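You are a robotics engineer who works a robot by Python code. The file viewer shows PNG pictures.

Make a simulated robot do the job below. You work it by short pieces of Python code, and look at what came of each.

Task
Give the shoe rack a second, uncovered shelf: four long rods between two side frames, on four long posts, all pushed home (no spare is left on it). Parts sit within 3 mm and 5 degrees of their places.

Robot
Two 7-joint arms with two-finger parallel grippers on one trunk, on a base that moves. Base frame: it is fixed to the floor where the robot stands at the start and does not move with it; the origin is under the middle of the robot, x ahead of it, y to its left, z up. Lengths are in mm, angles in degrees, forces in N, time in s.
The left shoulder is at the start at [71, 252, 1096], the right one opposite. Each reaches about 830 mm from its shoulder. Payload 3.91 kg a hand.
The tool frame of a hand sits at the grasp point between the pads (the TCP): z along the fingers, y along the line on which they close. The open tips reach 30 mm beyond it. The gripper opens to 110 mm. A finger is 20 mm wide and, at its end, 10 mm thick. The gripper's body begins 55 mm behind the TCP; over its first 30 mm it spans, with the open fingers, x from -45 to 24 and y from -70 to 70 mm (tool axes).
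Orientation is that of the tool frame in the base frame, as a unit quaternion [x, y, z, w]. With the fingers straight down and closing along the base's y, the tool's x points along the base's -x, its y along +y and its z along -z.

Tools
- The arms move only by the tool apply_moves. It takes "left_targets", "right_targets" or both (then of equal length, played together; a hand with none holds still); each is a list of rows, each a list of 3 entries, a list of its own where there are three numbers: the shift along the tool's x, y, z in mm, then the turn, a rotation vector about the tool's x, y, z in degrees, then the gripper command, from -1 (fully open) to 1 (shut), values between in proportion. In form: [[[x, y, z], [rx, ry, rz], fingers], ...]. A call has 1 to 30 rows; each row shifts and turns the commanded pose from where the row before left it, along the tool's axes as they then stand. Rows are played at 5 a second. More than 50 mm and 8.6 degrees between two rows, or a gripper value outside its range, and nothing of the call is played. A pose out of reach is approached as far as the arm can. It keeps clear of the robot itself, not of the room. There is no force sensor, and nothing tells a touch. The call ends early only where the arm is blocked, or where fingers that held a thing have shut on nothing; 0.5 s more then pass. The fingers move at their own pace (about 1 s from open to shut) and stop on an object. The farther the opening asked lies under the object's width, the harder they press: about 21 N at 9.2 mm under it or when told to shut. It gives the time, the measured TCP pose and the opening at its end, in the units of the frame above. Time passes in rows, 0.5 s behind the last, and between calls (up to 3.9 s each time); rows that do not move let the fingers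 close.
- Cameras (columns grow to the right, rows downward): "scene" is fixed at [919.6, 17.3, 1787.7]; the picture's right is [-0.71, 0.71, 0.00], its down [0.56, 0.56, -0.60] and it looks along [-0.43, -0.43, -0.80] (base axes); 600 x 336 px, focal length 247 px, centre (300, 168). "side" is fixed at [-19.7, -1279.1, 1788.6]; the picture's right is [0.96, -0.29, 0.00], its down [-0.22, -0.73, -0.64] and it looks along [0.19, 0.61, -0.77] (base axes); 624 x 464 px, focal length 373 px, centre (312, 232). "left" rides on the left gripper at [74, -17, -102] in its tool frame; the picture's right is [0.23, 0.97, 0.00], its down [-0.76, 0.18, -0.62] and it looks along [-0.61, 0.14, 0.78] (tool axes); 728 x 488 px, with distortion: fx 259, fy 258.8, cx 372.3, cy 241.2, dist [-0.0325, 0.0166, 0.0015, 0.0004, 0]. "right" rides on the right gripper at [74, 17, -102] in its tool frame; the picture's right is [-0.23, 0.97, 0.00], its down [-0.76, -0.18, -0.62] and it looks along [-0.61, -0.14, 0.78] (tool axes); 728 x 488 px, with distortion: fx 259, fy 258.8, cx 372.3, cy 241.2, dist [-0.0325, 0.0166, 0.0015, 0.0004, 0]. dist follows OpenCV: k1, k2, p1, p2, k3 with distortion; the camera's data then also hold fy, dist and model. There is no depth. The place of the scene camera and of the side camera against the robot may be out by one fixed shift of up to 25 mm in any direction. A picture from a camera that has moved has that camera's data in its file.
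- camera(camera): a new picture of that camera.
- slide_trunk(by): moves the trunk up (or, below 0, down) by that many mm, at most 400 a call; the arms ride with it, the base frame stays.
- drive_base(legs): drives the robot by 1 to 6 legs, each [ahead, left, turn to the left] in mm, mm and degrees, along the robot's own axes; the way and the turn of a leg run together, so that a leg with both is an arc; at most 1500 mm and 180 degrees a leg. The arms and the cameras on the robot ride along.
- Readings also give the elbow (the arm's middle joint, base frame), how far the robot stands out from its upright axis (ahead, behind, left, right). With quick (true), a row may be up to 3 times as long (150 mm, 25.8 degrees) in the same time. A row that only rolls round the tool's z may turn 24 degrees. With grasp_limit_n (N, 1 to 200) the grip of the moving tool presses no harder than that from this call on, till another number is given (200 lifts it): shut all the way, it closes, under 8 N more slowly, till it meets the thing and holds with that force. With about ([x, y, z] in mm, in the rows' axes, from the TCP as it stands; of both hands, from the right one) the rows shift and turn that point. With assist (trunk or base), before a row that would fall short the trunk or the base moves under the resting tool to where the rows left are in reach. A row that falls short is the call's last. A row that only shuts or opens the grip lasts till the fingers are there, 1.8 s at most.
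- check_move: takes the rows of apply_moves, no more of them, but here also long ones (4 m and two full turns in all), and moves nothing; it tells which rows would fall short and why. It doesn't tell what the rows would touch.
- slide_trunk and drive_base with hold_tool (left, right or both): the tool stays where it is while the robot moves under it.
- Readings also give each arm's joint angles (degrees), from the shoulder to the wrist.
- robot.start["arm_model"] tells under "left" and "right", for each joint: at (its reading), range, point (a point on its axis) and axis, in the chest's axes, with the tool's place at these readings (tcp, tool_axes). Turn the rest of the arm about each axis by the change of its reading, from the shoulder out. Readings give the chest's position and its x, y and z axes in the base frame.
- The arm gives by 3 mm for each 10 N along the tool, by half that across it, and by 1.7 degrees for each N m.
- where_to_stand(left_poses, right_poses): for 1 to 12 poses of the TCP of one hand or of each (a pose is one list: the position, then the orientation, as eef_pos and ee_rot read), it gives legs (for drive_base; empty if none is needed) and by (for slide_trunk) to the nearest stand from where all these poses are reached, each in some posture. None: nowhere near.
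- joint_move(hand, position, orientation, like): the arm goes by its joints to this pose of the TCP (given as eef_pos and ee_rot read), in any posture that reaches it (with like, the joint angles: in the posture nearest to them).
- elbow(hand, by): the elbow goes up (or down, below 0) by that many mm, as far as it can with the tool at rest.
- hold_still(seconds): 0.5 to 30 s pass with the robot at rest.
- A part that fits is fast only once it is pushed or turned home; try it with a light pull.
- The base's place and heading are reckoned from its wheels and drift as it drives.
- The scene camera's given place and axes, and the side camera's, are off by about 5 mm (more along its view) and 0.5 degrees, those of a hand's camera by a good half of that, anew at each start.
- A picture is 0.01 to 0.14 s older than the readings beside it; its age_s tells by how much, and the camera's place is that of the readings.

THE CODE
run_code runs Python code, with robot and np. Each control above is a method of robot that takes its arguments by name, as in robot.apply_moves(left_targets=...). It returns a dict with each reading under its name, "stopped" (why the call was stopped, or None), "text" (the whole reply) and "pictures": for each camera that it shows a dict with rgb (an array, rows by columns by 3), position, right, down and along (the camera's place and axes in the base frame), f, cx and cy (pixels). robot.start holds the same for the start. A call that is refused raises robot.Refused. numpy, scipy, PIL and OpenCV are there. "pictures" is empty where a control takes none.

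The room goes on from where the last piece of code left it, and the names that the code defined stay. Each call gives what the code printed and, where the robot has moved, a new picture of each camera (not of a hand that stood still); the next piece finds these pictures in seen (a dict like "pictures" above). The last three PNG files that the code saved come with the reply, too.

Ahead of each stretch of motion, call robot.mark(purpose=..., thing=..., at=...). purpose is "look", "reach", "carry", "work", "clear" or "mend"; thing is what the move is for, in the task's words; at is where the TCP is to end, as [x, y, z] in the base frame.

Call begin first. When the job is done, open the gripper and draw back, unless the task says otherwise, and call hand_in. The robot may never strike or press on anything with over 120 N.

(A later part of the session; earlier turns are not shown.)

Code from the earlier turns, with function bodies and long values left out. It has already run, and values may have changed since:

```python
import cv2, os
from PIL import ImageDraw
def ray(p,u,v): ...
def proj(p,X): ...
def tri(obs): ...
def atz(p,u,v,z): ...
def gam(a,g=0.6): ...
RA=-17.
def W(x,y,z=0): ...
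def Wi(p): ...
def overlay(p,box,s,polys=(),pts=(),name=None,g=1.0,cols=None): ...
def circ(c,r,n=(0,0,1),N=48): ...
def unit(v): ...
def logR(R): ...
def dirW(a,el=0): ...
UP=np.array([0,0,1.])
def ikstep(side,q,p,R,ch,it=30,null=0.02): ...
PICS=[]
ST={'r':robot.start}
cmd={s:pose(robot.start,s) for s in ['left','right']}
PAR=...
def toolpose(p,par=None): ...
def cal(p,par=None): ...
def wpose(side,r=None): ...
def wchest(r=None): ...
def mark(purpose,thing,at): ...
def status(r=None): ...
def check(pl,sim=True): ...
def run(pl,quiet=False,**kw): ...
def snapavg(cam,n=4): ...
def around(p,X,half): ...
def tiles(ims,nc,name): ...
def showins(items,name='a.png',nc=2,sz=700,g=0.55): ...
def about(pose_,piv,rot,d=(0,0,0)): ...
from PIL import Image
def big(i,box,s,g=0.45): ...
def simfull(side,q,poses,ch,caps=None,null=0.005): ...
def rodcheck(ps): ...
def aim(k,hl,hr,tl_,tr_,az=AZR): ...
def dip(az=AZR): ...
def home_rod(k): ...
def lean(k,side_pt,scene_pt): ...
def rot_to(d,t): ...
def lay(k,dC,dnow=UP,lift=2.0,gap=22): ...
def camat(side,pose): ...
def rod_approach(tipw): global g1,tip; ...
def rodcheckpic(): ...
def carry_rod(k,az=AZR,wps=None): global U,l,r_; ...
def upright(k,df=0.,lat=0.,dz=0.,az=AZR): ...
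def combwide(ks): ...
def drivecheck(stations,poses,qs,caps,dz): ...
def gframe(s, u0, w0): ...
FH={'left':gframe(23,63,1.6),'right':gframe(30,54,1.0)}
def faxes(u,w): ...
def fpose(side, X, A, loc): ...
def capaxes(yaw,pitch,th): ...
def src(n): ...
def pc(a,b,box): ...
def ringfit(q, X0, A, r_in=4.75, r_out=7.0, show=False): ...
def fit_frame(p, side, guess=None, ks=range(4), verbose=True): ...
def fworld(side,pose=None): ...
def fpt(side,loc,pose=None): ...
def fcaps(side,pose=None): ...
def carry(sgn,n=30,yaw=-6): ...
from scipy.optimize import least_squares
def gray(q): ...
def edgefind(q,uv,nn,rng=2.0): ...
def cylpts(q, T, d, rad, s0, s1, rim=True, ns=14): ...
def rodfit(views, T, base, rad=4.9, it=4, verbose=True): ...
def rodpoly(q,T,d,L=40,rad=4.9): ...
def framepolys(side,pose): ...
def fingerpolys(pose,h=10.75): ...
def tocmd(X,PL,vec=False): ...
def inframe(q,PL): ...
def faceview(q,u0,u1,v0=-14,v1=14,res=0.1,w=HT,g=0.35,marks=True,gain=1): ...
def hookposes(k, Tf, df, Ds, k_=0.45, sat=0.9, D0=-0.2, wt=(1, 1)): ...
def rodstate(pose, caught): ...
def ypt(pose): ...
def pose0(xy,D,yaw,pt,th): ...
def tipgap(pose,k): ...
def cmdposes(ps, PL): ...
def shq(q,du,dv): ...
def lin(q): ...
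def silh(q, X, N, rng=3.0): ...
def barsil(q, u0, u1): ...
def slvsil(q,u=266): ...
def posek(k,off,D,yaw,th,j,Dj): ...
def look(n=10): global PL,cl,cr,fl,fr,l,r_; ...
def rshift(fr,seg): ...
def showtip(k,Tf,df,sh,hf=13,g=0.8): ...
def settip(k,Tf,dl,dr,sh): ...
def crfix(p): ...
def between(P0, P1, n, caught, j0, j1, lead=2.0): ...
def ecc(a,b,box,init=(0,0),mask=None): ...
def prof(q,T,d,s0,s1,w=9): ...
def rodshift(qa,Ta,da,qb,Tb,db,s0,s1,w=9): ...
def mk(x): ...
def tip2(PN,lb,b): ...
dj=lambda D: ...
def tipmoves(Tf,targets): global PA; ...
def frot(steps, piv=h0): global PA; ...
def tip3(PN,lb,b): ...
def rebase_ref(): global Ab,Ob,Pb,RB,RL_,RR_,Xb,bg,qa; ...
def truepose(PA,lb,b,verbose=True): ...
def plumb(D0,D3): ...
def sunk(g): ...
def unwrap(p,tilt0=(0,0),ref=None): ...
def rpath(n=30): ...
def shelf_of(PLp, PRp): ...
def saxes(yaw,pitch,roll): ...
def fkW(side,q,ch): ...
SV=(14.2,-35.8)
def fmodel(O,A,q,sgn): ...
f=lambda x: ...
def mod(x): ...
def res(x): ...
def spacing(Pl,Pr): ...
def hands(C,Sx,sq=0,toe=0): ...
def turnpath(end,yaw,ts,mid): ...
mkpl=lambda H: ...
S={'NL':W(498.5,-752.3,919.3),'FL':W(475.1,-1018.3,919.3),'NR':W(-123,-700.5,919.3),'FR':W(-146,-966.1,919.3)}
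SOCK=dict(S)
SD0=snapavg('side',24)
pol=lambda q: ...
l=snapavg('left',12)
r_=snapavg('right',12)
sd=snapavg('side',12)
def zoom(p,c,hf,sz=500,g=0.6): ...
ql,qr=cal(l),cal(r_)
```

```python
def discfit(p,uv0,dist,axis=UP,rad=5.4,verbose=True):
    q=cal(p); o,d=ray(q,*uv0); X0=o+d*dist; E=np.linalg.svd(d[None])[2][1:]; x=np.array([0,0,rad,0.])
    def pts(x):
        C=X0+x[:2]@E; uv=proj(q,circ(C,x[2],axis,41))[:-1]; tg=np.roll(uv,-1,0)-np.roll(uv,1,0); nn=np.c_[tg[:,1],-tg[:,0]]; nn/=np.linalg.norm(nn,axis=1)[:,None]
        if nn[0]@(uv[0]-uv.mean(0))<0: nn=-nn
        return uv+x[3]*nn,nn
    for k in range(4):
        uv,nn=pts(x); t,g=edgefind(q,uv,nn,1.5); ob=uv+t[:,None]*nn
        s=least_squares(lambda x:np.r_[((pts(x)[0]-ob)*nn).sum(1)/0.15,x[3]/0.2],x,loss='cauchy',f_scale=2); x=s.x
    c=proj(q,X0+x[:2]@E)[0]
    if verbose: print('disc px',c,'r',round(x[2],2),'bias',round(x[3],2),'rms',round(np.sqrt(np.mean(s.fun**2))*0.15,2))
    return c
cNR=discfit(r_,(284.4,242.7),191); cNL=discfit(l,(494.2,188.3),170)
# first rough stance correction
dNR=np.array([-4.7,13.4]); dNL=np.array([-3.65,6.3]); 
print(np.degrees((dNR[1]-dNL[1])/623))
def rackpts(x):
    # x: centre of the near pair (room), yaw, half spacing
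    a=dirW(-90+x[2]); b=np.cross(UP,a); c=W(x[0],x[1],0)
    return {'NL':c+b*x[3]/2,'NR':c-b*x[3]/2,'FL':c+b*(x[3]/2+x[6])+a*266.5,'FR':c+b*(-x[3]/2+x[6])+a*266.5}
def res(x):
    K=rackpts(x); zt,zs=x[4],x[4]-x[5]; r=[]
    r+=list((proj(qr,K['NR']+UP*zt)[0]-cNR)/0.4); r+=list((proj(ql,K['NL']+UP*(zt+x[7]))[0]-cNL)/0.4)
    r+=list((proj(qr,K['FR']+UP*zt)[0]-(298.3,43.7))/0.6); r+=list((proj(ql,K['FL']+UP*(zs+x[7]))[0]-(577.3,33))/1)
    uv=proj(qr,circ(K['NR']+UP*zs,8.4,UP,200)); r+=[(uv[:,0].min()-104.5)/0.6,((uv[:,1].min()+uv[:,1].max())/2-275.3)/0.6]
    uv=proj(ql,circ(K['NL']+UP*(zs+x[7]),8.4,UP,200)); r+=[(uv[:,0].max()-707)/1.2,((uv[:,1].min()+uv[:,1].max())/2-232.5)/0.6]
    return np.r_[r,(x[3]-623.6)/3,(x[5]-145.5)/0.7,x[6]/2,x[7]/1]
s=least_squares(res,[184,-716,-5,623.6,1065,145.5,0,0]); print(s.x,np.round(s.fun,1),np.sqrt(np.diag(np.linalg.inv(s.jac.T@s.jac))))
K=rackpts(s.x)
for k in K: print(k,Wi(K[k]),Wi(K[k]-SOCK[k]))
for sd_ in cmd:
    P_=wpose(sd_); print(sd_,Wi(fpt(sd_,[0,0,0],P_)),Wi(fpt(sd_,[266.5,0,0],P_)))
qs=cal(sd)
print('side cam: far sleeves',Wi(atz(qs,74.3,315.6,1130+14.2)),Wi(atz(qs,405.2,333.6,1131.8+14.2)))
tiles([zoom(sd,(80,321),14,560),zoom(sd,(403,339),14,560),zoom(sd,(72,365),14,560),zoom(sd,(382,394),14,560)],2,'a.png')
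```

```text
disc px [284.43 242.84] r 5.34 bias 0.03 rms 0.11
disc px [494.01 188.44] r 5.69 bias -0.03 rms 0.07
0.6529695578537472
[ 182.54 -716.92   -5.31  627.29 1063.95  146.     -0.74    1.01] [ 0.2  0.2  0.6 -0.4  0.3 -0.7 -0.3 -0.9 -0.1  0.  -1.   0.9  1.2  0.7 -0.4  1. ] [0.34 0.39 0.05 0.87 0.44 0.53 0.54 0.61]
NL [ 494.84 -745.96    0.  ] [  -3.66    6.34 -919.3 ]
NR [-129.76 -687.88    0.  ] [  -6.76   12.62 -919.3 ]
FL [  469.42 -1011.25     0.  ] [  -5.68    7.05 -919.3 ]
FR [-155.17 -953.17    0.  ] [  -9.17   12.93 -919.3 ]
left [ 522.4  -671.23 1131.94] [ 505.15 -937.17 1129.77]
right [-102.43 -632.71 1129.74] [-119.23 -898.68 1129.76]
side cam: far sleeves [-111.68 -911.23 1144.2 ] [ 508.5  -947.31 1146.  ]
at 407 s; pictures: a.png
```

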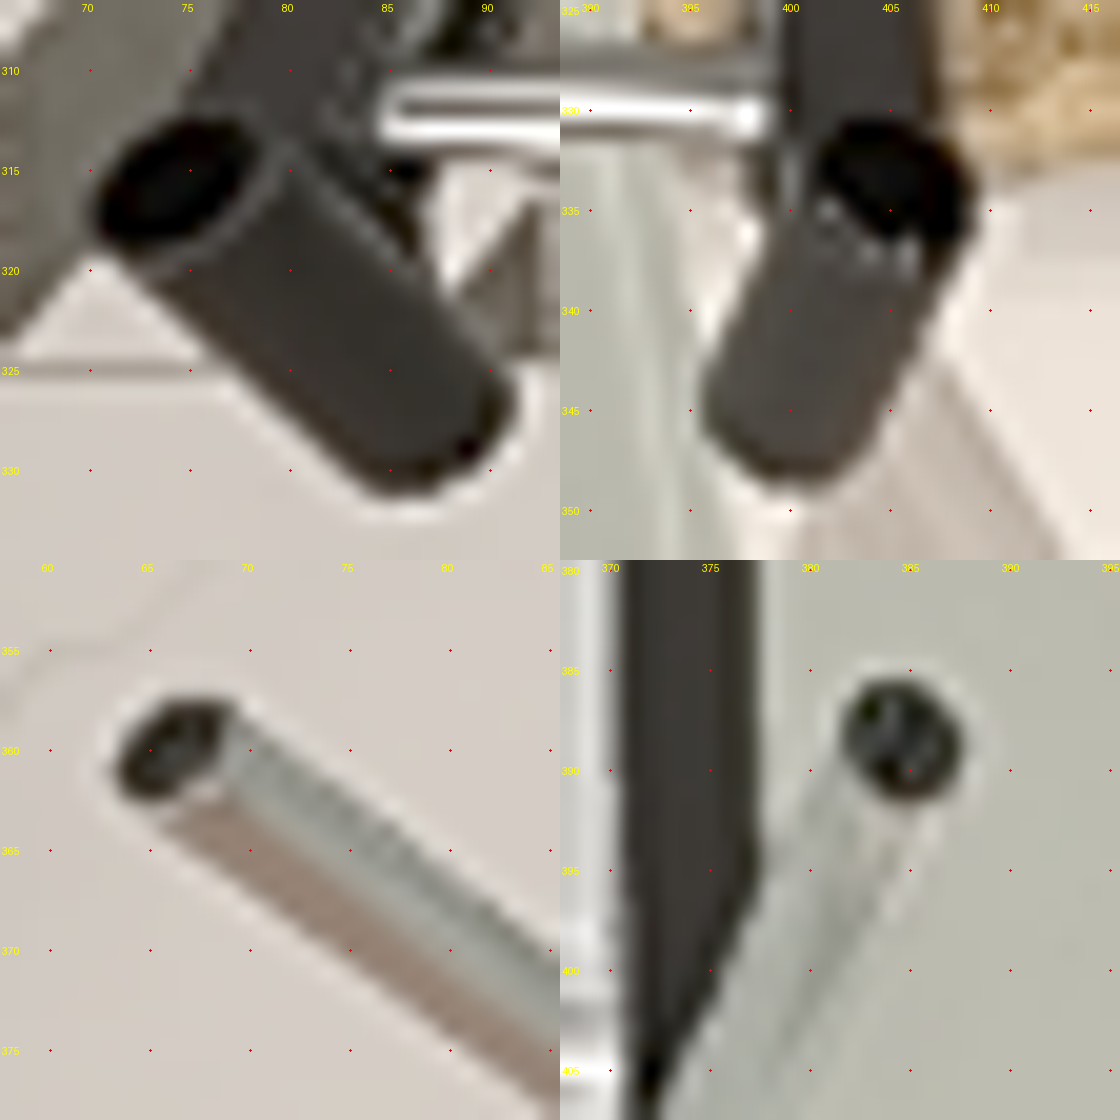

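```python
def res2(x): r=res(x); r[12]=(x[3]-626.1)/0.8; return r
s=least_squares(res2,s.x); RK=s.x.copy(); print(RK,np.round(s.fun,1)); K=rackpts(RK); ZT={'NR':RK[4],'FR':RK[4],'NL':RK[4]+RK[7],'FL':RK[4]+RK[7]}
TOP={k:K[k]+UP*ZT[k] for k in K}; YAW=-90+RK[2]; av=dirW(YAW); bv=np.cross(UP,av); AB=np.c_[av,bv,UP]
for k in K: print(k,Wi(TOP[k]))
LOC={'NR':('right',[0,35.8,0]),'FR':('right',[266.5,35.8,0]),'NL':('left',[0,-35.8,0]),'FL':('left',[266.5,-35.8,0])}
def mouth(k,pose=None): sd_,loc=LOC[k]; return fpt(sd_,loc,pose or wpose(sd_))
def angs(side,pose=None):
    O,A=fworld(side,pose or wpose(side)); u=AB.T@A[:,0]; w=AB.T@A[:,2]*(1 if side=='right' else -1)
    return np.degrees([np.arctan2(u[1],u[0]),np.arcsin(u[2]),np.arcsin(w[2]/np.hypot(u[0],u[1]))])
def rep():
    for k in ('NR','FR','NL','FL'): print(' ',k,'mouth - post top (ahead, left, up)',AB.T@(mouth(k)-TOP[k]))
    print('  yaw,pitch,roll right',angs('right'),'left',angs('left'),'spacing',spacing(wpose('left'),wpose('right')),'cmd',spacing(cmd['left'],cmd['right']))
def rigid(piv,rot,d,n,start=None):
    st=start or cmd; ts=[(lambda t:t*t*(3-2*t))(i/n) for i in range(1,n+1)]
    return [{s:about(st[s],piv,np.array(rot)*t,np.array(d)*t) for s in st} for t in ts]
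def simH(H):
    for s_ in cmd:
        q,inf=simfull(s_,np.array(ST['r'][s_+'_joint angles'],float),[h[s_] for h in H],wchest()); print('  ',s_,np.round(q),inf,'elbow',np.round(Wi(ikstep(s_,q,*H[-1][s_],wchest())[2])))
rep()
Sx=saxes(YAW,12,12); O,A=fworld('right',wpose('right')); rot=logR(faxes(Sx[:,0],Sx[:,1])@A.T); ev=unit(Sx[:,2]*[1,1,0]); print('low side',AB.T@ev)
H1=rigid(mouth('NR'),rot,TOP['NR']+2.5*ev+UP*6-mouth('NR'),10); simH(H1)
m=TOP['NR']-UP*3
H2=[{s_:(H1[-1][s_][0]-2.5*ev-UP*9,H1[-1][s_][1]) for s_ in cmd}]
H3=rigid(m,bv*12,[0,0,0],6,H2[-1]); simH(H1+H2+H3); print(angs('right',H3[-1]['right']))
H4=rigid(m,-av*12,-UP*22,10,H3[-1]); simH(H1+H2+H3+H4); print(angs('right',H4[-1]['right']))
check(mkpl(H1+H2+H3+H4),sim=False)
```

```text
[ 182.58 -716.72   -5.31  626.77 1064.12  145.8    -0.84    1.05] [ 0.2  0.2  0.6 -0.4  0.4 -1.  -0.3 -1.2 -0.2  0.  -0.8  0.9  0.8  0.4 -0.4  1.1]
NL [ 494.62 -745.7  1065.17]
NR [-129.46 -687.74 1064.12]
FL [  469.13 -1010.98  1065.17]
FR [-154.95 -953.02 1064.12]
  NR mouth - post top (ahead, left, up) [-57.29  21.98  29.82]
  FR mouth - post top (ahead, left, up) [-57.41  30.68  29.84]
  NL mouth - post top (ahead, left, up) [-77.    20.3   30.97]
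  FL mouth - post top (ahead, left, up) [-77.11  28.55  28.8 ]
  yaw,pitch,roll right [1.69 0.   0.23] left [ 1.59 -0.47 -0.76] spacing [626.0, 625.6] cmd [621.2, 620.8]
low side [-0.7  -0.71  0.  ]
   left [ 96.  14.  -5. 109. -14. -69.  98.] {'m': 24, 'e': np.float64(0.1), 'c': 999, 's6': 69, 'dq': 2} elbow [ 446. -481.  893.]
   right [ 85.   0. -21. 110. 137.  80. -48.] {'m': 20, 'e': np.float64(0.1), 'c': 999, 's6': 80, 'dq': 3} elbow [-124. -426.  832.]
   left [102.  14.  -7. 100. -11. -76.  93.] {'m': 24, 'e': np.float64(0.1), 'c': 999, 's6': 68, 'dq': 2} elbow [ 444. -493.  923.]
   right [ 88.  -3. -19. 107. 141.  88. -56.] {'m': 20, 'e': np.float64(0.1), 'c': 999, 's6': 79, 'dq': 3} elbow [-110. -437.  848.]
[-0.  0. 12.]
   left [ 80.  12.   0. 108. -12. -68. 104.] {'m': 24, 'e': np.float64(0.1), 'c': 999, 's6': 68, 'dq': 3} elbow [ 438. -436.  815.]
   right [ 84.   1. -24. 108. 138.  84. -59.] {'m': 20, 'e': np.float64(0.1), 'c': 999, 's6': 79, 'dq': 3} elbow [-130. -422.  825.]
[ 0. -0.  0.]
check: 27 rows; every row is in reach
at 407 s; pictures: scene, side
```

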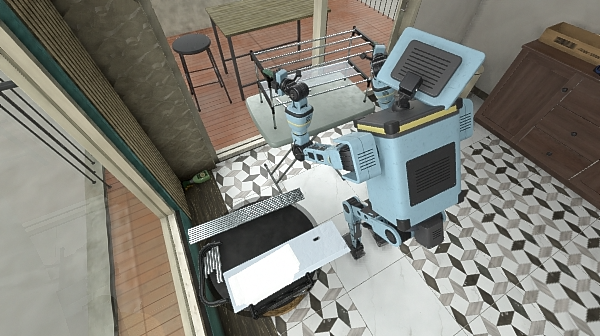

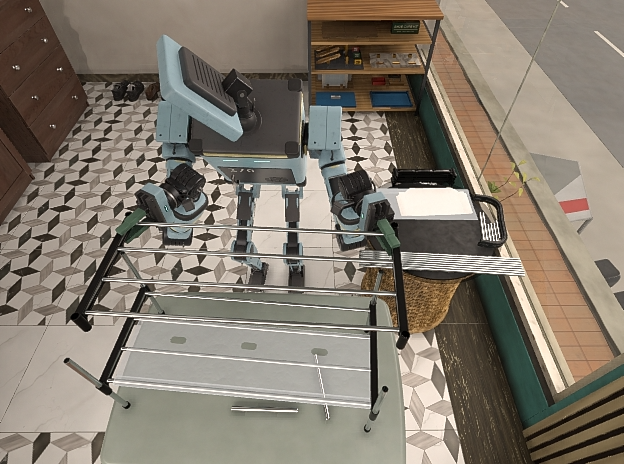

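```python
for back,up in [(0,0),(10,2),(15,2),(20,2),(25,2),(15,6),(20,6)]:
    P_=(H1[-1]['right'][0]-av*back+UP*up,H1[-1]['right'][1]); q=camat('right',P_); print(back,up,proj(q,[TOP['NR'],TOP['NR']-UP*60,TOP['NR']-UP*145,TOP['FR']]).round(0).tolist())
q0=cal(SD0); PX0={}
for k in SOCK:
    uv=proj(q0,SOCK[k]+UP*145.7)[0]; print(k,uv); PX0[k]=uv
tiles([zoom(SD0,PX0[k],10,400) for k in SOCK]+[zoom(sd,PX0[k],10,400) for k in SOCK],4,'a.png')
big(r_['id'],(200,180,420,340),5,0.6).save('b.png')
```

```text
0 0 [[300.0, 316.0], [218.0, 353.0], [125.0, 396.0], [262.0, 67.0]]
10 2 [[294.0, 299.0], [216.0, 337.0], [126.0, 380.0], [259.0, 63.0]]
15 2 [[293.0, 291.0], [216.0, 329.0], [127.0, 372.0], [259.0, 61.0]]
20 2 [[292.0, 283.0], [216.0, 321.0], [128.0, 365.0], [259.0, 59.0]]
25 2 [[291.0, 275.0], [216.0, 313.0], [129.0, 357.0], [258.0, 56.0]]
15 6 [[287.0, 294.0], [211.0, 331.0], [123.0, 374.0], [256.0, 63.0]]
20 6 [[286.0, 286.0], [211.0, 323.0], [124.0, 367.0], [256.0, 61.0]]
NL [381.1  269.73]
FL [385.1  388.21]
NR [121.59 251.74]
FR [ 65.15 360.02]
at 407 s; pictures: a.png, b.png
```

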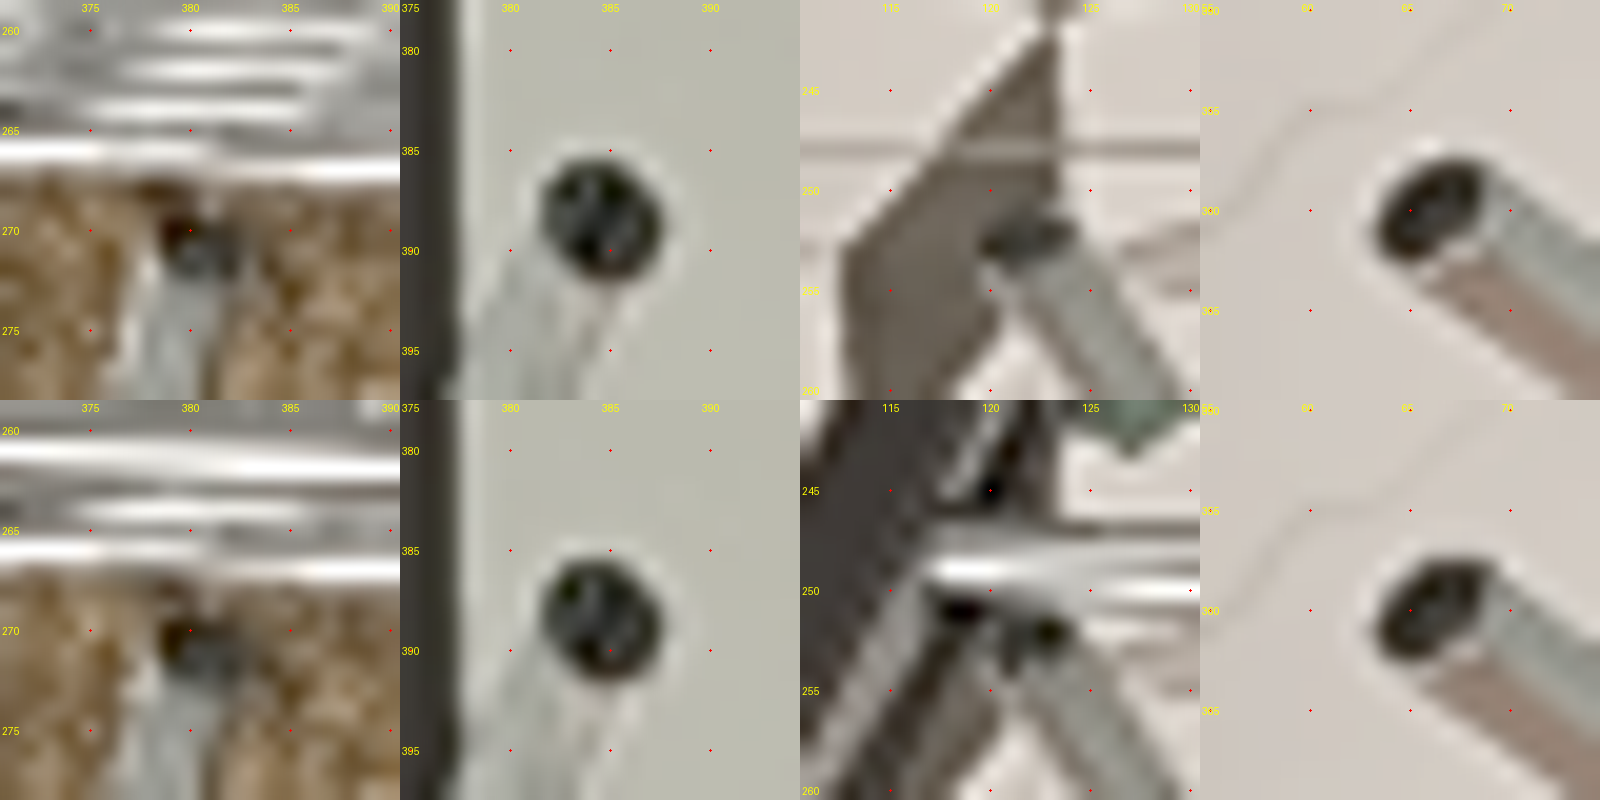

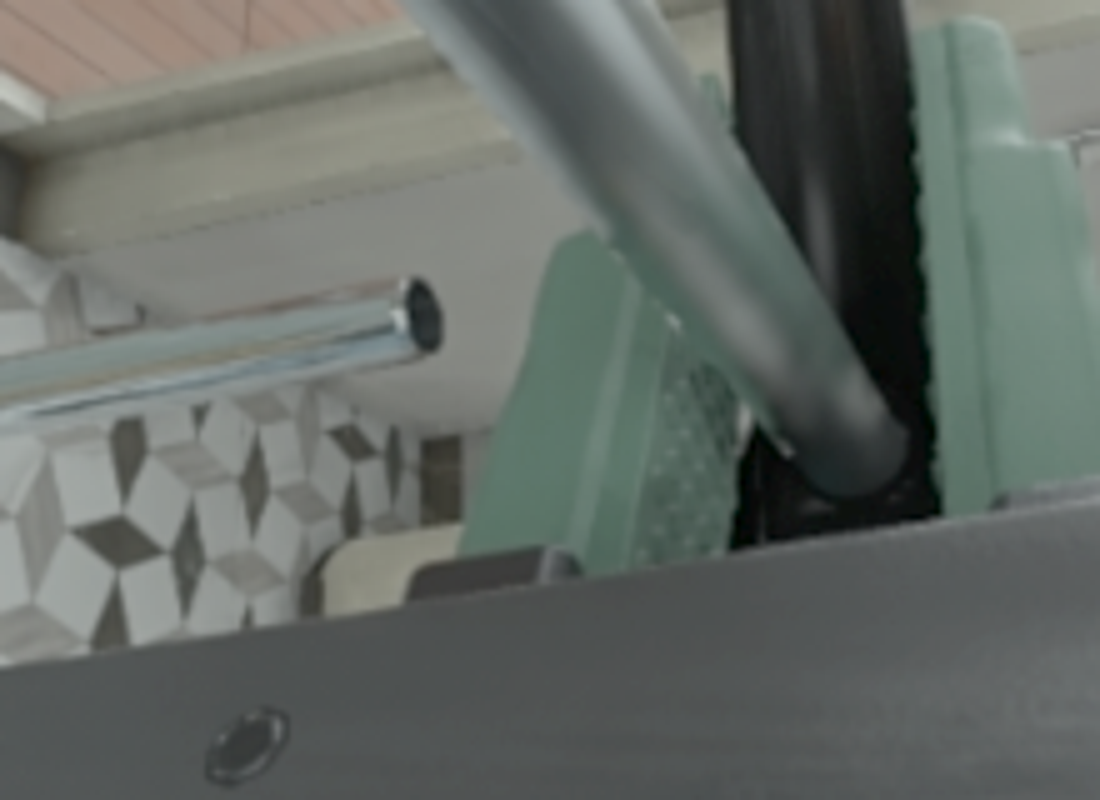

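```python
tgt=TOP['NR']+2.5*ev+UP*10-av*24
H1=rigid(mouth('NR'),rot,tgt-mouth('NR'),10)
mark('carry','second shelf',H1[-1]['right'][0]); r=run(mkpl(H1)); rep()
def look(n=6,cams=('left','right','side')):
    global l,r_,sd
    o={c:snapavg(c,n) for c in cams}; l=o.get('left',l); r_=o.get('right',r_); sd=o.get('side',sd); o['P']={s_:wpose(s_) for s_ in cmd}; o['cmd']=dict(cmd); OB2.append(o); return o
OB2=[dict(left=l,right=r_,side=sd)]
o=look(8)
tiles([Image.fromarray(gam(l['rgb'],0.7)),Image.fromarray(gam(r_['rgb'],0.7))],1,'a.png')
big(sd['id'],(20,160,440,440),3.5,0.7).save('b.png')
```

```text
t 409.7 stopped: None | base [134.11 -77.73] -93.1 chest [ 132.57 -149.07 1032.8 ] trunk [-281.0, 233.0]
  left room [ 460.37 -716.65 1237.63] off cmd [ 2.28  0.16 -1.7 ] [-0.0, -0.14, 0.0] gap 21.5 q [ 96  15  -4 114 -13 -72  96] elbow [ 451. -480.  887.]
  right room [-124.28 -685.26 1118.8 ] off cmd [-2.51  0.41  0.37] [-0.05, -0.18, 0.1] gap 21.4 q [ 84   0 -21 115 137  83 -51] elbow [-122. -423.  828.]
  NR mouth - post top (ahead, left, up) [-26.    -1.88  10.82]
  FR mouth - post top (ahead, left, up) [-31.85  -0.76  66.37]
  NL mouth - post top (ahead, left, up) [-54.24 -16.76 133.48]
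  FL mouth - post top (ahead, left, up) [-59.6  -16.04 186.66]
  yaw,pitch,roll right [ 0.06 12.03 12.18] left [-0.02 11.51 11.15] spacing [625.6, 624.7] cmd [621.2, 620.8]
pic left 379
pic right 380
pic side 381
at 410 s; pictures: scene, right, left, side, a.png, b.png
```

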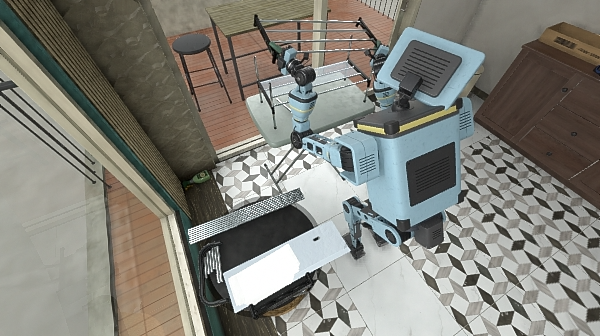

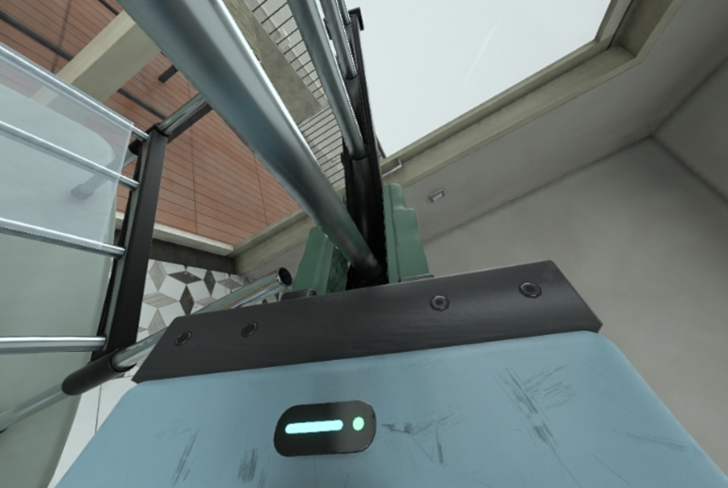

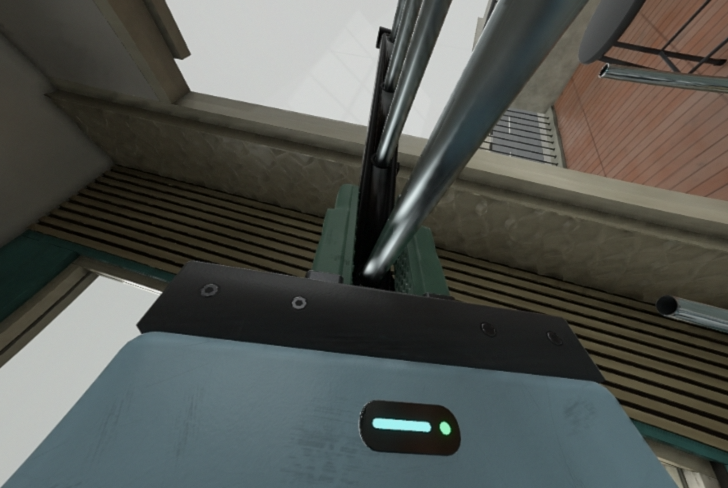

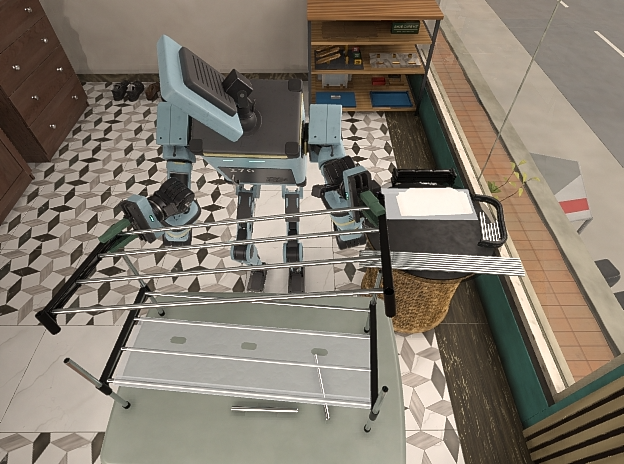

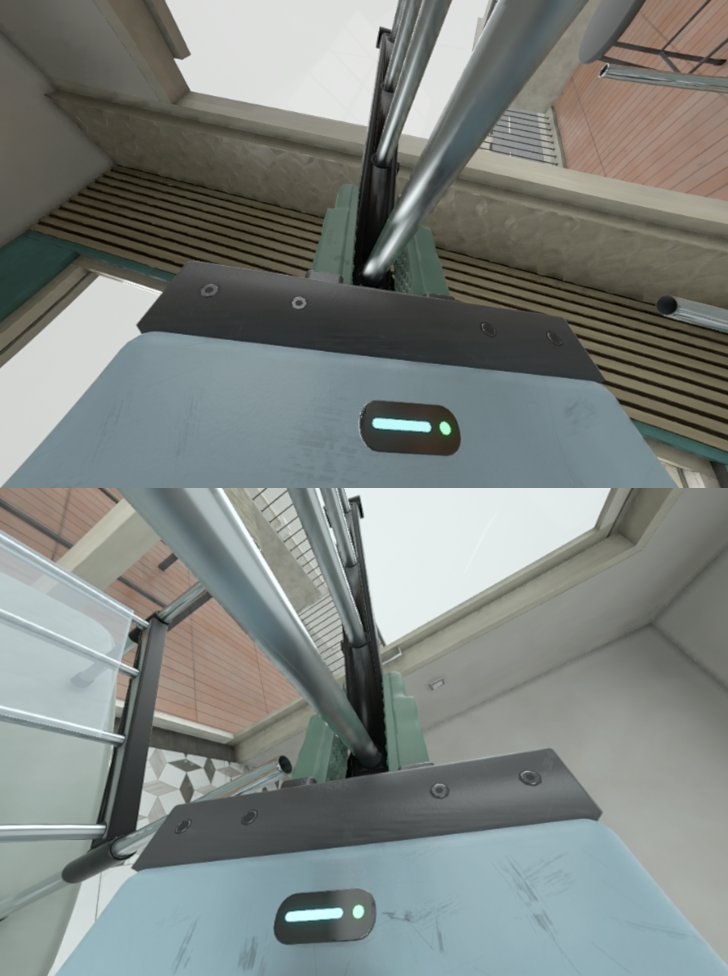

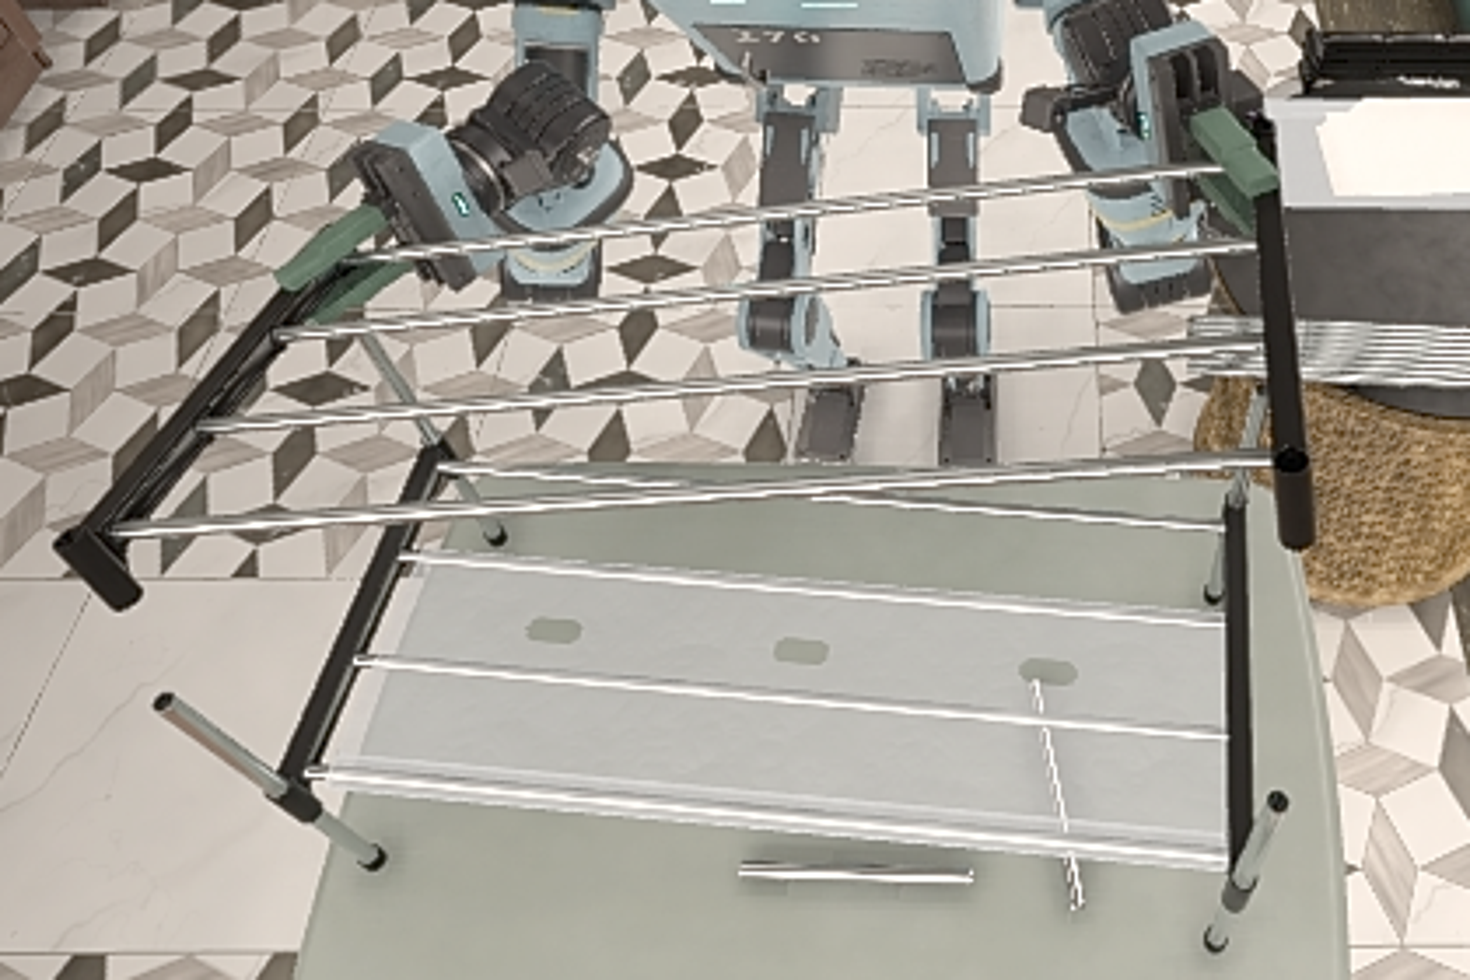

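```python
ql1,qr1=cal(l),cal(r_)
print('pred',proj(qr1,TOP['NR']),proj(ql1,[TOP['NL'],TOP['FL']]))
cNR1=discfit(r_,(285,277),np.linalg.norm(TOP['NR']-qr1['position'])); cNL1=discfit(l,(667,305),np.linalg.norm(TOP['NL']-ql1['position']))
X,e=tri([(qr,*cNR),(qr1,*cNR1)]); print('NR',AB.T@(X-TOP['NR']),e)
X,e=tri([(ql,*cNL),(ql1,*cNL1)]); print('NL',AB.T@(X-TOP['NL']),e)
print(ecc(PICS[376],r_,(352,4,372,40)),ecc(PICS[375],l,(370,24,388,60)))
def postmodel(q,k,T=None):
    T=TOP[k] if T is None else T; B=TOP[k]-UP*RK[5]
    return [circ(T,5.4),rodpoly(q,T-UP,UP,140,6.35),circ(B,8.4),rodpoly(q,B-UP*50,-UP,50,8.4)]
showins([(r_,TOP['NR'],16,lambda q:postmodel(q,'NR')),(r_,TOP['NR']-UP*165,42,lambda q:postmodel(q,'NR')),(r_,TOP['FR']-UP*145,22,lambda q:postmodel(q,'FR')),(l,TOP['NL'],20,lambda q:postmodel(q,'NL')),(l,TOP['FL'],14,lambda q:postmodel(q,'FL')),(PICS[376],TOP['NR']-UP*165,42,lambda q:postmodel(q,'NR'))],nc=3,sz=560)
```

```text
pred [[283.43 277.67]] [[662.95 304.36]
 [602.55  69.55]]
disc px [285.02 276.06] r 5.71 bias -0.27 rms 0.09
disc px [666.11 304.84] r 5.66 bias 0.02 rms 0.39
NR [ 4.63 -7.33 -4.36] [0.3, 0.3]
NL [-1.26 -1.75  0.96] [0.6, 0.6]
(0.973, array([0.18, 0.4 ])) (0.944, array([-0.14,  0.28]))
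at 410 s; pictures: a.png
```

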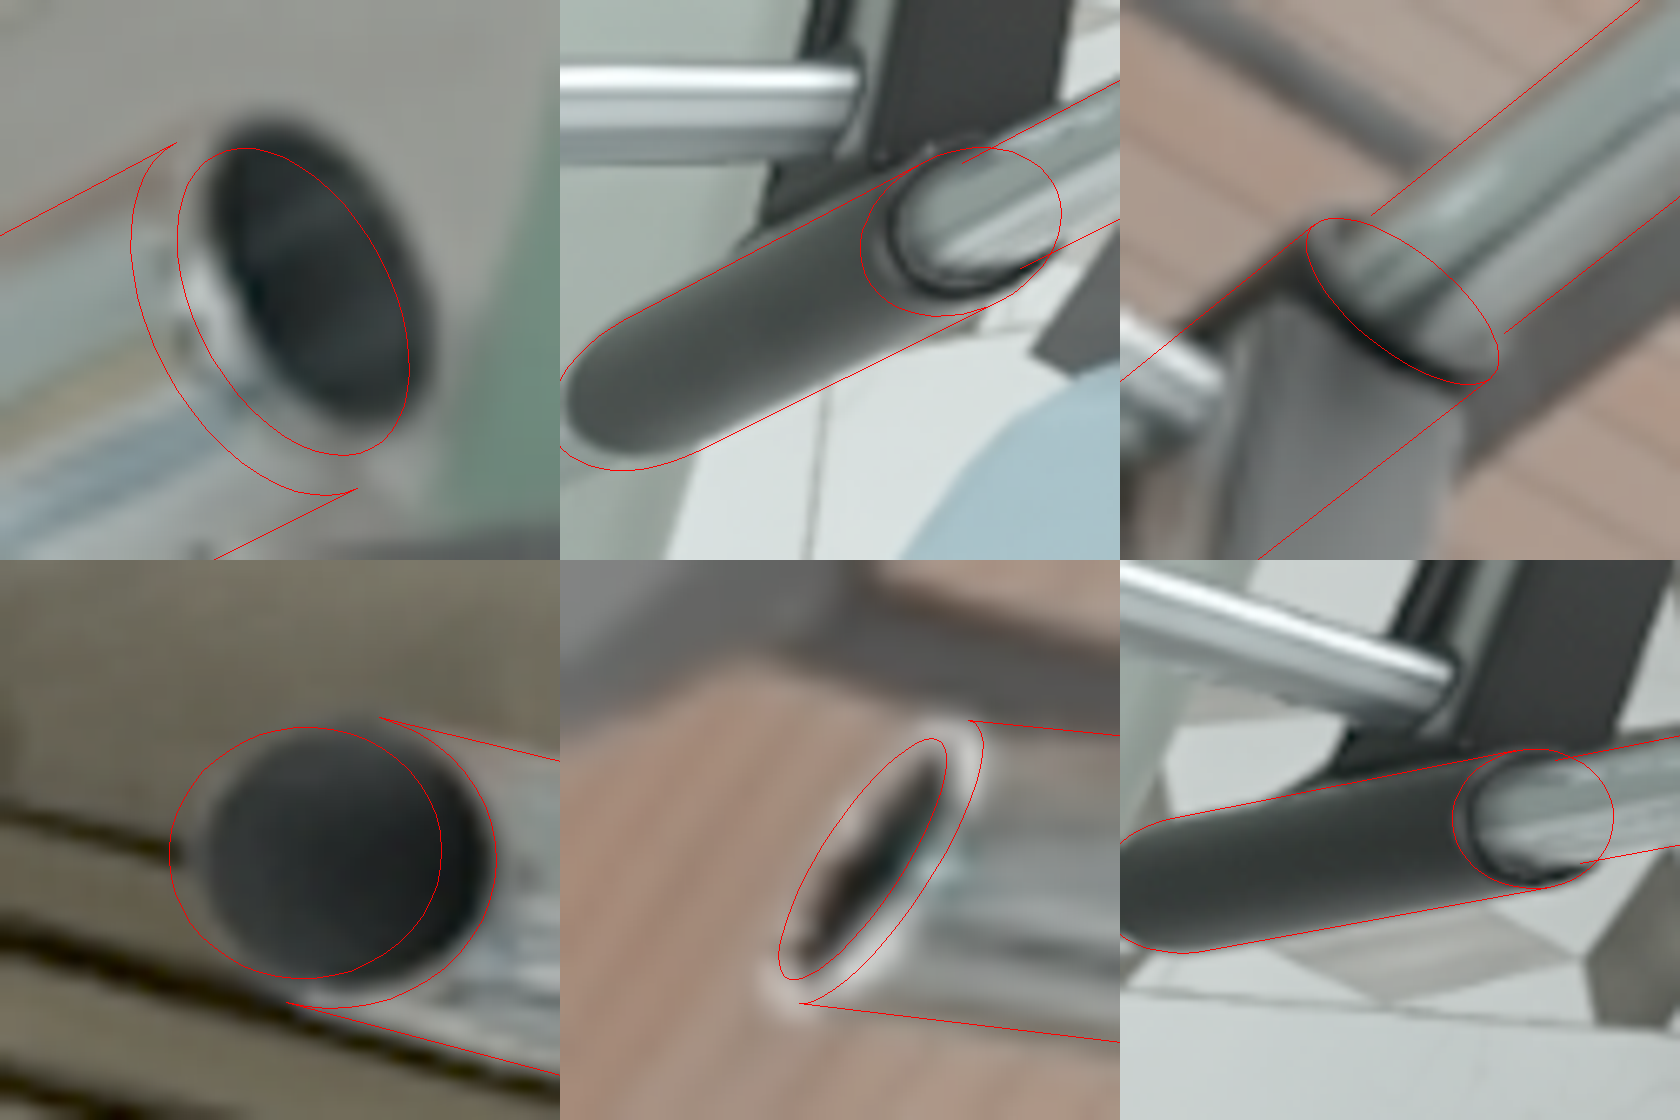

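```python
def cylsil(q,A,B,rad,n=80):
    d=unit(B-A); uv=proj(q,np.vstack([circ(A+(B-A)*t,rad,d,90) for t in (0,1)])).astype(np.float32); h=cv2.convexHull(uv)[:,0].astype(float); h=np.vstack([h,h[:1]])
    s_=np.r_[0,np.cumsum(np.linalg.norm(np.diff(h,axis=0),axis=1))]; f=lambda t:np.c_[np.interp(t%s_[-1],s_,h[:,0]),np.interp(t%s_[-1],s_,h[:,1])]; t=np.arange(n)*s_[-1]/n
    P_=f(t); tg=f(t+0.2)-f(t-0.2); nn=np.c_[tg[:,1],-tg[:,0]]; nn/=np.linalg.norm(nn,axis=1)[:,None]
    if nn[0]@(P_[0]-P_.mean(0))<0: nn=-nn
    return P_,nn
def darkfit(q,uv,nn,init=(0,0),mask=None,dmax=105,con=45,sb=0.3,show=None,sz=520):
    x=np.r_[init,0.]; g_=gray(q).mean(2); sm=lambda P_:cv2.remap(g_,P_[:,:1].astype(np.float32),P_[:,1:].astype(np.float32),cv2.INTER_LINEAR)[:,0]
    for rng in (2.5,1.5,1,1):
        P_=uv+x[:2]+x[2]*nn; t,g=edgefind(q,P_,nn,rng); ob=P_+t[:,None]*nn; a,b=sm(ob-1.3*nn),sm(ob+1.3*nn); ok=(a<dmax)&(b-a>con)
        if mask is not None: ok&=mask(ob)
        s_=least_squares(lambda x:np.r_[(((uv+x[:2]-ob)*nn).sum(1)+x[2])[ok]/0.15,x[2]/sb,(x[:2]-init)/5],x,loss='cauchy',f_scale=1.5); x=s_.x
    print('shift',x,'n',ok.sum(),'med',round(np.median(abs(s_.fun))*0.15,2),'sd',np.sqrt(np.diag(np.linalg.inv(s_.jac.T@s_.jac))))
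    if show is not None:
        P_=uv+x[:2]; c=P_.mean(0); hf=int(abs(P_-c).max()+4); box=(int(c[0])-hf,int(c[1])-hf,int(c[0])+hf,int(c[1])+hf); k=sz/(2*hf); im=Image.fromarray(gam(q['rgb'],0.6)).crop(box).resize((sz,sz),Image.BICUBIC); d=ImageDraw.Draw(im)
        d.line([tuple(v) for v in (np.vstack([P_,P_[:1]])+.5-box[:2])*k],fill='red')
        for u,v in (ob[ok]+.5-box[:2])*k: d.ellipse([u-2,v-2,u+2,v+2],fill='lime')
        show.append(im)
    return x[:2]
ims=[]; PT=[]
# side camera expressed in the present robot frame (rough): shift of the model points
def toside(X,k): return X+(SOCK[k]-K[k])*[1,1,0]
for o_,ref in zip(OB2[:2],(0,1)):
    qs=cal(o_['side'])
    for k in ('FR','FL'):
        sd_,loc=LOC[k]; P_=toolpose(o_[sd_]); sg=np.sign(loc[1]); A_,B_=toside(fpt(sd_,loc,P_),k),toside(fpt(sd_,[266.5,-sg*14.2,0],P_),k)
        sh=darkfit(qs,*cylsil(qs,A_,B_,8.4),show=ims); PT.append((o_['side']['id'],('sleeve',k,ref),proj(qs,(A_+B_)/2)[0]+sh,0.15))
for pid,k in ((376,'NR'),(380,'NR')):
    q=cal(pid); B_=TOP[k]-UP*RK[5]; sh=darkfit(q,*cylsil(q,B_,B_-UP*50,8.4,120),show=ims); print(proj(q,[B_,B_-UP*50]))
tiles(ims,3,'a.png')
```

```text
shift [-0.35  0.01 -0.04] n 56 med 0.04 sd [0.04 0.04 0.03]
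shift [-1.45  1.37 -0.07] n 63 med 0.07 sd [0.03 0.05 0.03]
shift [ 0.54  0.56 -0.03] n 60 med 0.05 sd [0.04 0.04 0.03]
shift [-0.91  2.2  -0.09] n 66 med 0.15 sd [0.03 0.09 0.04]
shift [0.2  0.08 0.07] n 76 med 0.08 sd [0.08 0.04 0.03]
[[117.   275.26]
 [ 65.66 285.12]]
shift [ 2.24 -2.08  0.12] n 73 med 0.07 sd [0.06 0.04 0.03]
[[121.34 360.96]
 [ 76.66 383.9 ]]
at 410 s; pictures: a.png
```

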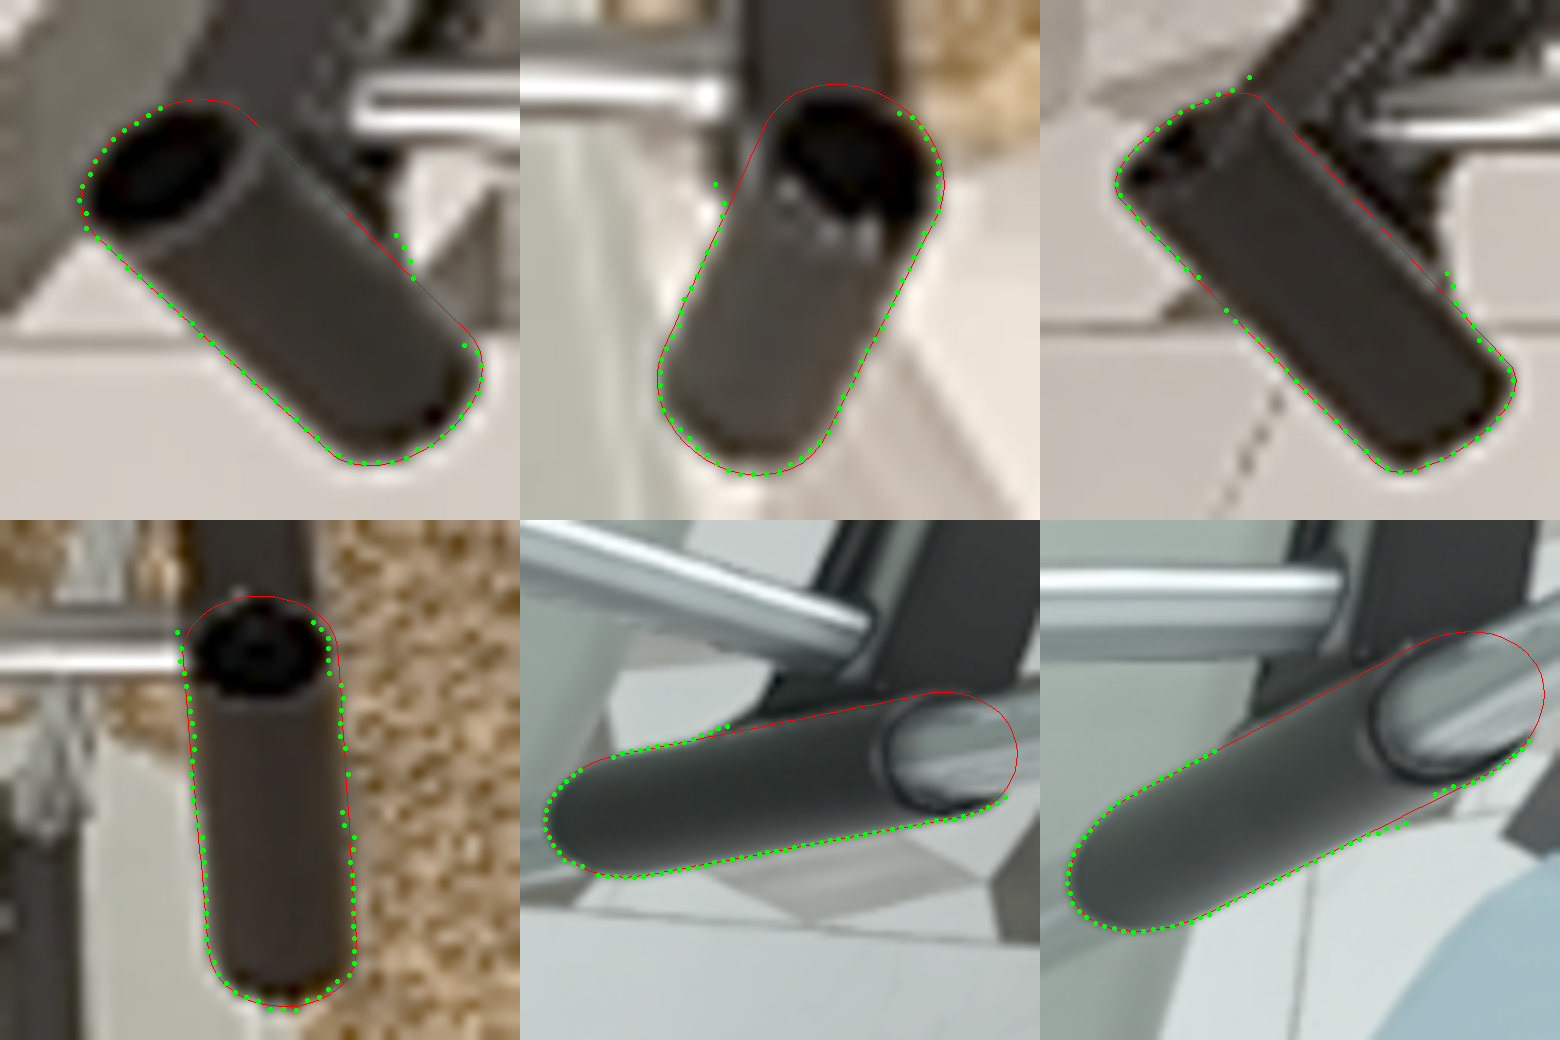

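```python
def blob(p,c,rad=5):
    g_=gray(p).mean(2); c=np.array(c,float); yy,xx=np.mgrid[:g_.shape[0],:g_.shape[1]]
    for i in range(4):
        m=np.hypot(xx-c[0],yy-c[1])<rad; lo,hi=np.percentile(g_[m],5),np.percentile(g_[m],70); w=np.clip((lo+0.75*(hi-lo)-g_)/(0.5*(hi-lo)),0,1)*m; c=np.array([(w*xx).sum(),(w*yy).sum()])/w.sum()
    return c
for p in (SD0,PICS[377],sd):
    print([blob(p,c).round(2).tolist() for c in ((66,360),(384.5,388.5))]); 
    for k,c in (('FR',(66,360)),('FL',(384.5,388.5))): discfit(p,c,np.linalg.norm(SOCK[k]+UP*145-cal(p)['position']),rad=5.7)
ims=[]; qs=cal(sd)
for k in ('FR','FL','NL','NR'):
    sh=darkfit(cal(SD0),*cylsil(qs,SOCK[k],SOCK[k]-UP*50,8.4),show=ims,sz=400); print(k,proj(qs,[SOCK[k],SOCK[k]-UP*50])+sh)
for pid,k in ((376,'FR'),(380,'FR'),(375,'FL')):
    q=cal(pid); B_=TOP[k]-UP*RK[5]; print(pid,k,proj(q,B_)); box=around(q,B_,14); ims.append(overlay(q,box,400/28,[circ(B_,8.4),circ(B_,6.4)],g=0.55))
q=cal(376); ims.append(overlay(q,around(q,TOP['FR'],10),20,[circ(TOP['FR'],5.6),circ(TOP['FR'],6.4)],g=0.7)); print(proj(q,TOP['FR']))
for pid,k in ((376,'NR'),(380,'NR'),(375,'NL')):
    q=cal(pid); B_=TOP[k]-UP*RK[5]; print(pid,k,proj(q,B_)); box=around(q,B_,20); ims.append(overlay(q,box,10,[circ(B_,8.4),circ(B_,6.4)],g=0.5))
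q=cal(379); ims.append(overlay(q,around(q,TOP['FL'],10),20,[circ(TOP['FL'],5.6),circ(TOP['FL'],6.4)],g=0.7)); print(proj(q,TOP['FL']))
tiles(ims,4,'a.png')
```

```text
[[66.86, 360.8], [384.53, 388.6]]
disc px [ 66.05 359.96] r 5.81 bias -0.34 rms 0.14
disc px [384.61 388.58] r 5.82 bias -0.09 rms 0.07
[[66.95, 360.69], [384.55, 388.61]]
disc px [ 66.16 359.89] r 6.24 bias -0.52 rms 0.18
disc px [384.61 388.58] r 5.75 bias -0.06 rms 0.06
[[66.92, 360.68], [384.55, 388.61]]
disc px [ 66.16 359.9 ] r 6.29 bias -0.54 rms 0.16
disc px [384.61 388.58] r 5.74 bias -0.06 rms 0.06
shift [ 0.72 -0.27 -0.04] n 53 med 0.09 sd [0.06 0.07 0.04]
FR [[ 98.71 384.21]
 [108.06 391.17]]
shift [-0.3   0.26 -0.04] n 59 med 0.08 sd [0.03 0.07 0.03]
FL [[374.89 410.12]
 [372.1  416.23]]
shift [-0.41  0.79  0.05] n 58 med 0.2 sd [0.05 0.1  0.04]
NL [[372.97 301.91]
 [370.72 311.09]]
shift [-0.26  0.57  0.15] n 39 med 0.07 sd [0.04 0.06 0.04]
NR [[142.44 284.56]
 [148.65 294.06]]
376 FR [[191.71  76.5 ]]
380 FR [[162.9  129.24]]
375 FL [[577.    31.79]]
[[298.55  43.13]]
376 NR [[117.   275.26]]
380 NR [[121.34 360.96]]
375 NL [[686.9  233.07]]
[[602.55  69.55]]
at 410 s; pictures: a.png
```

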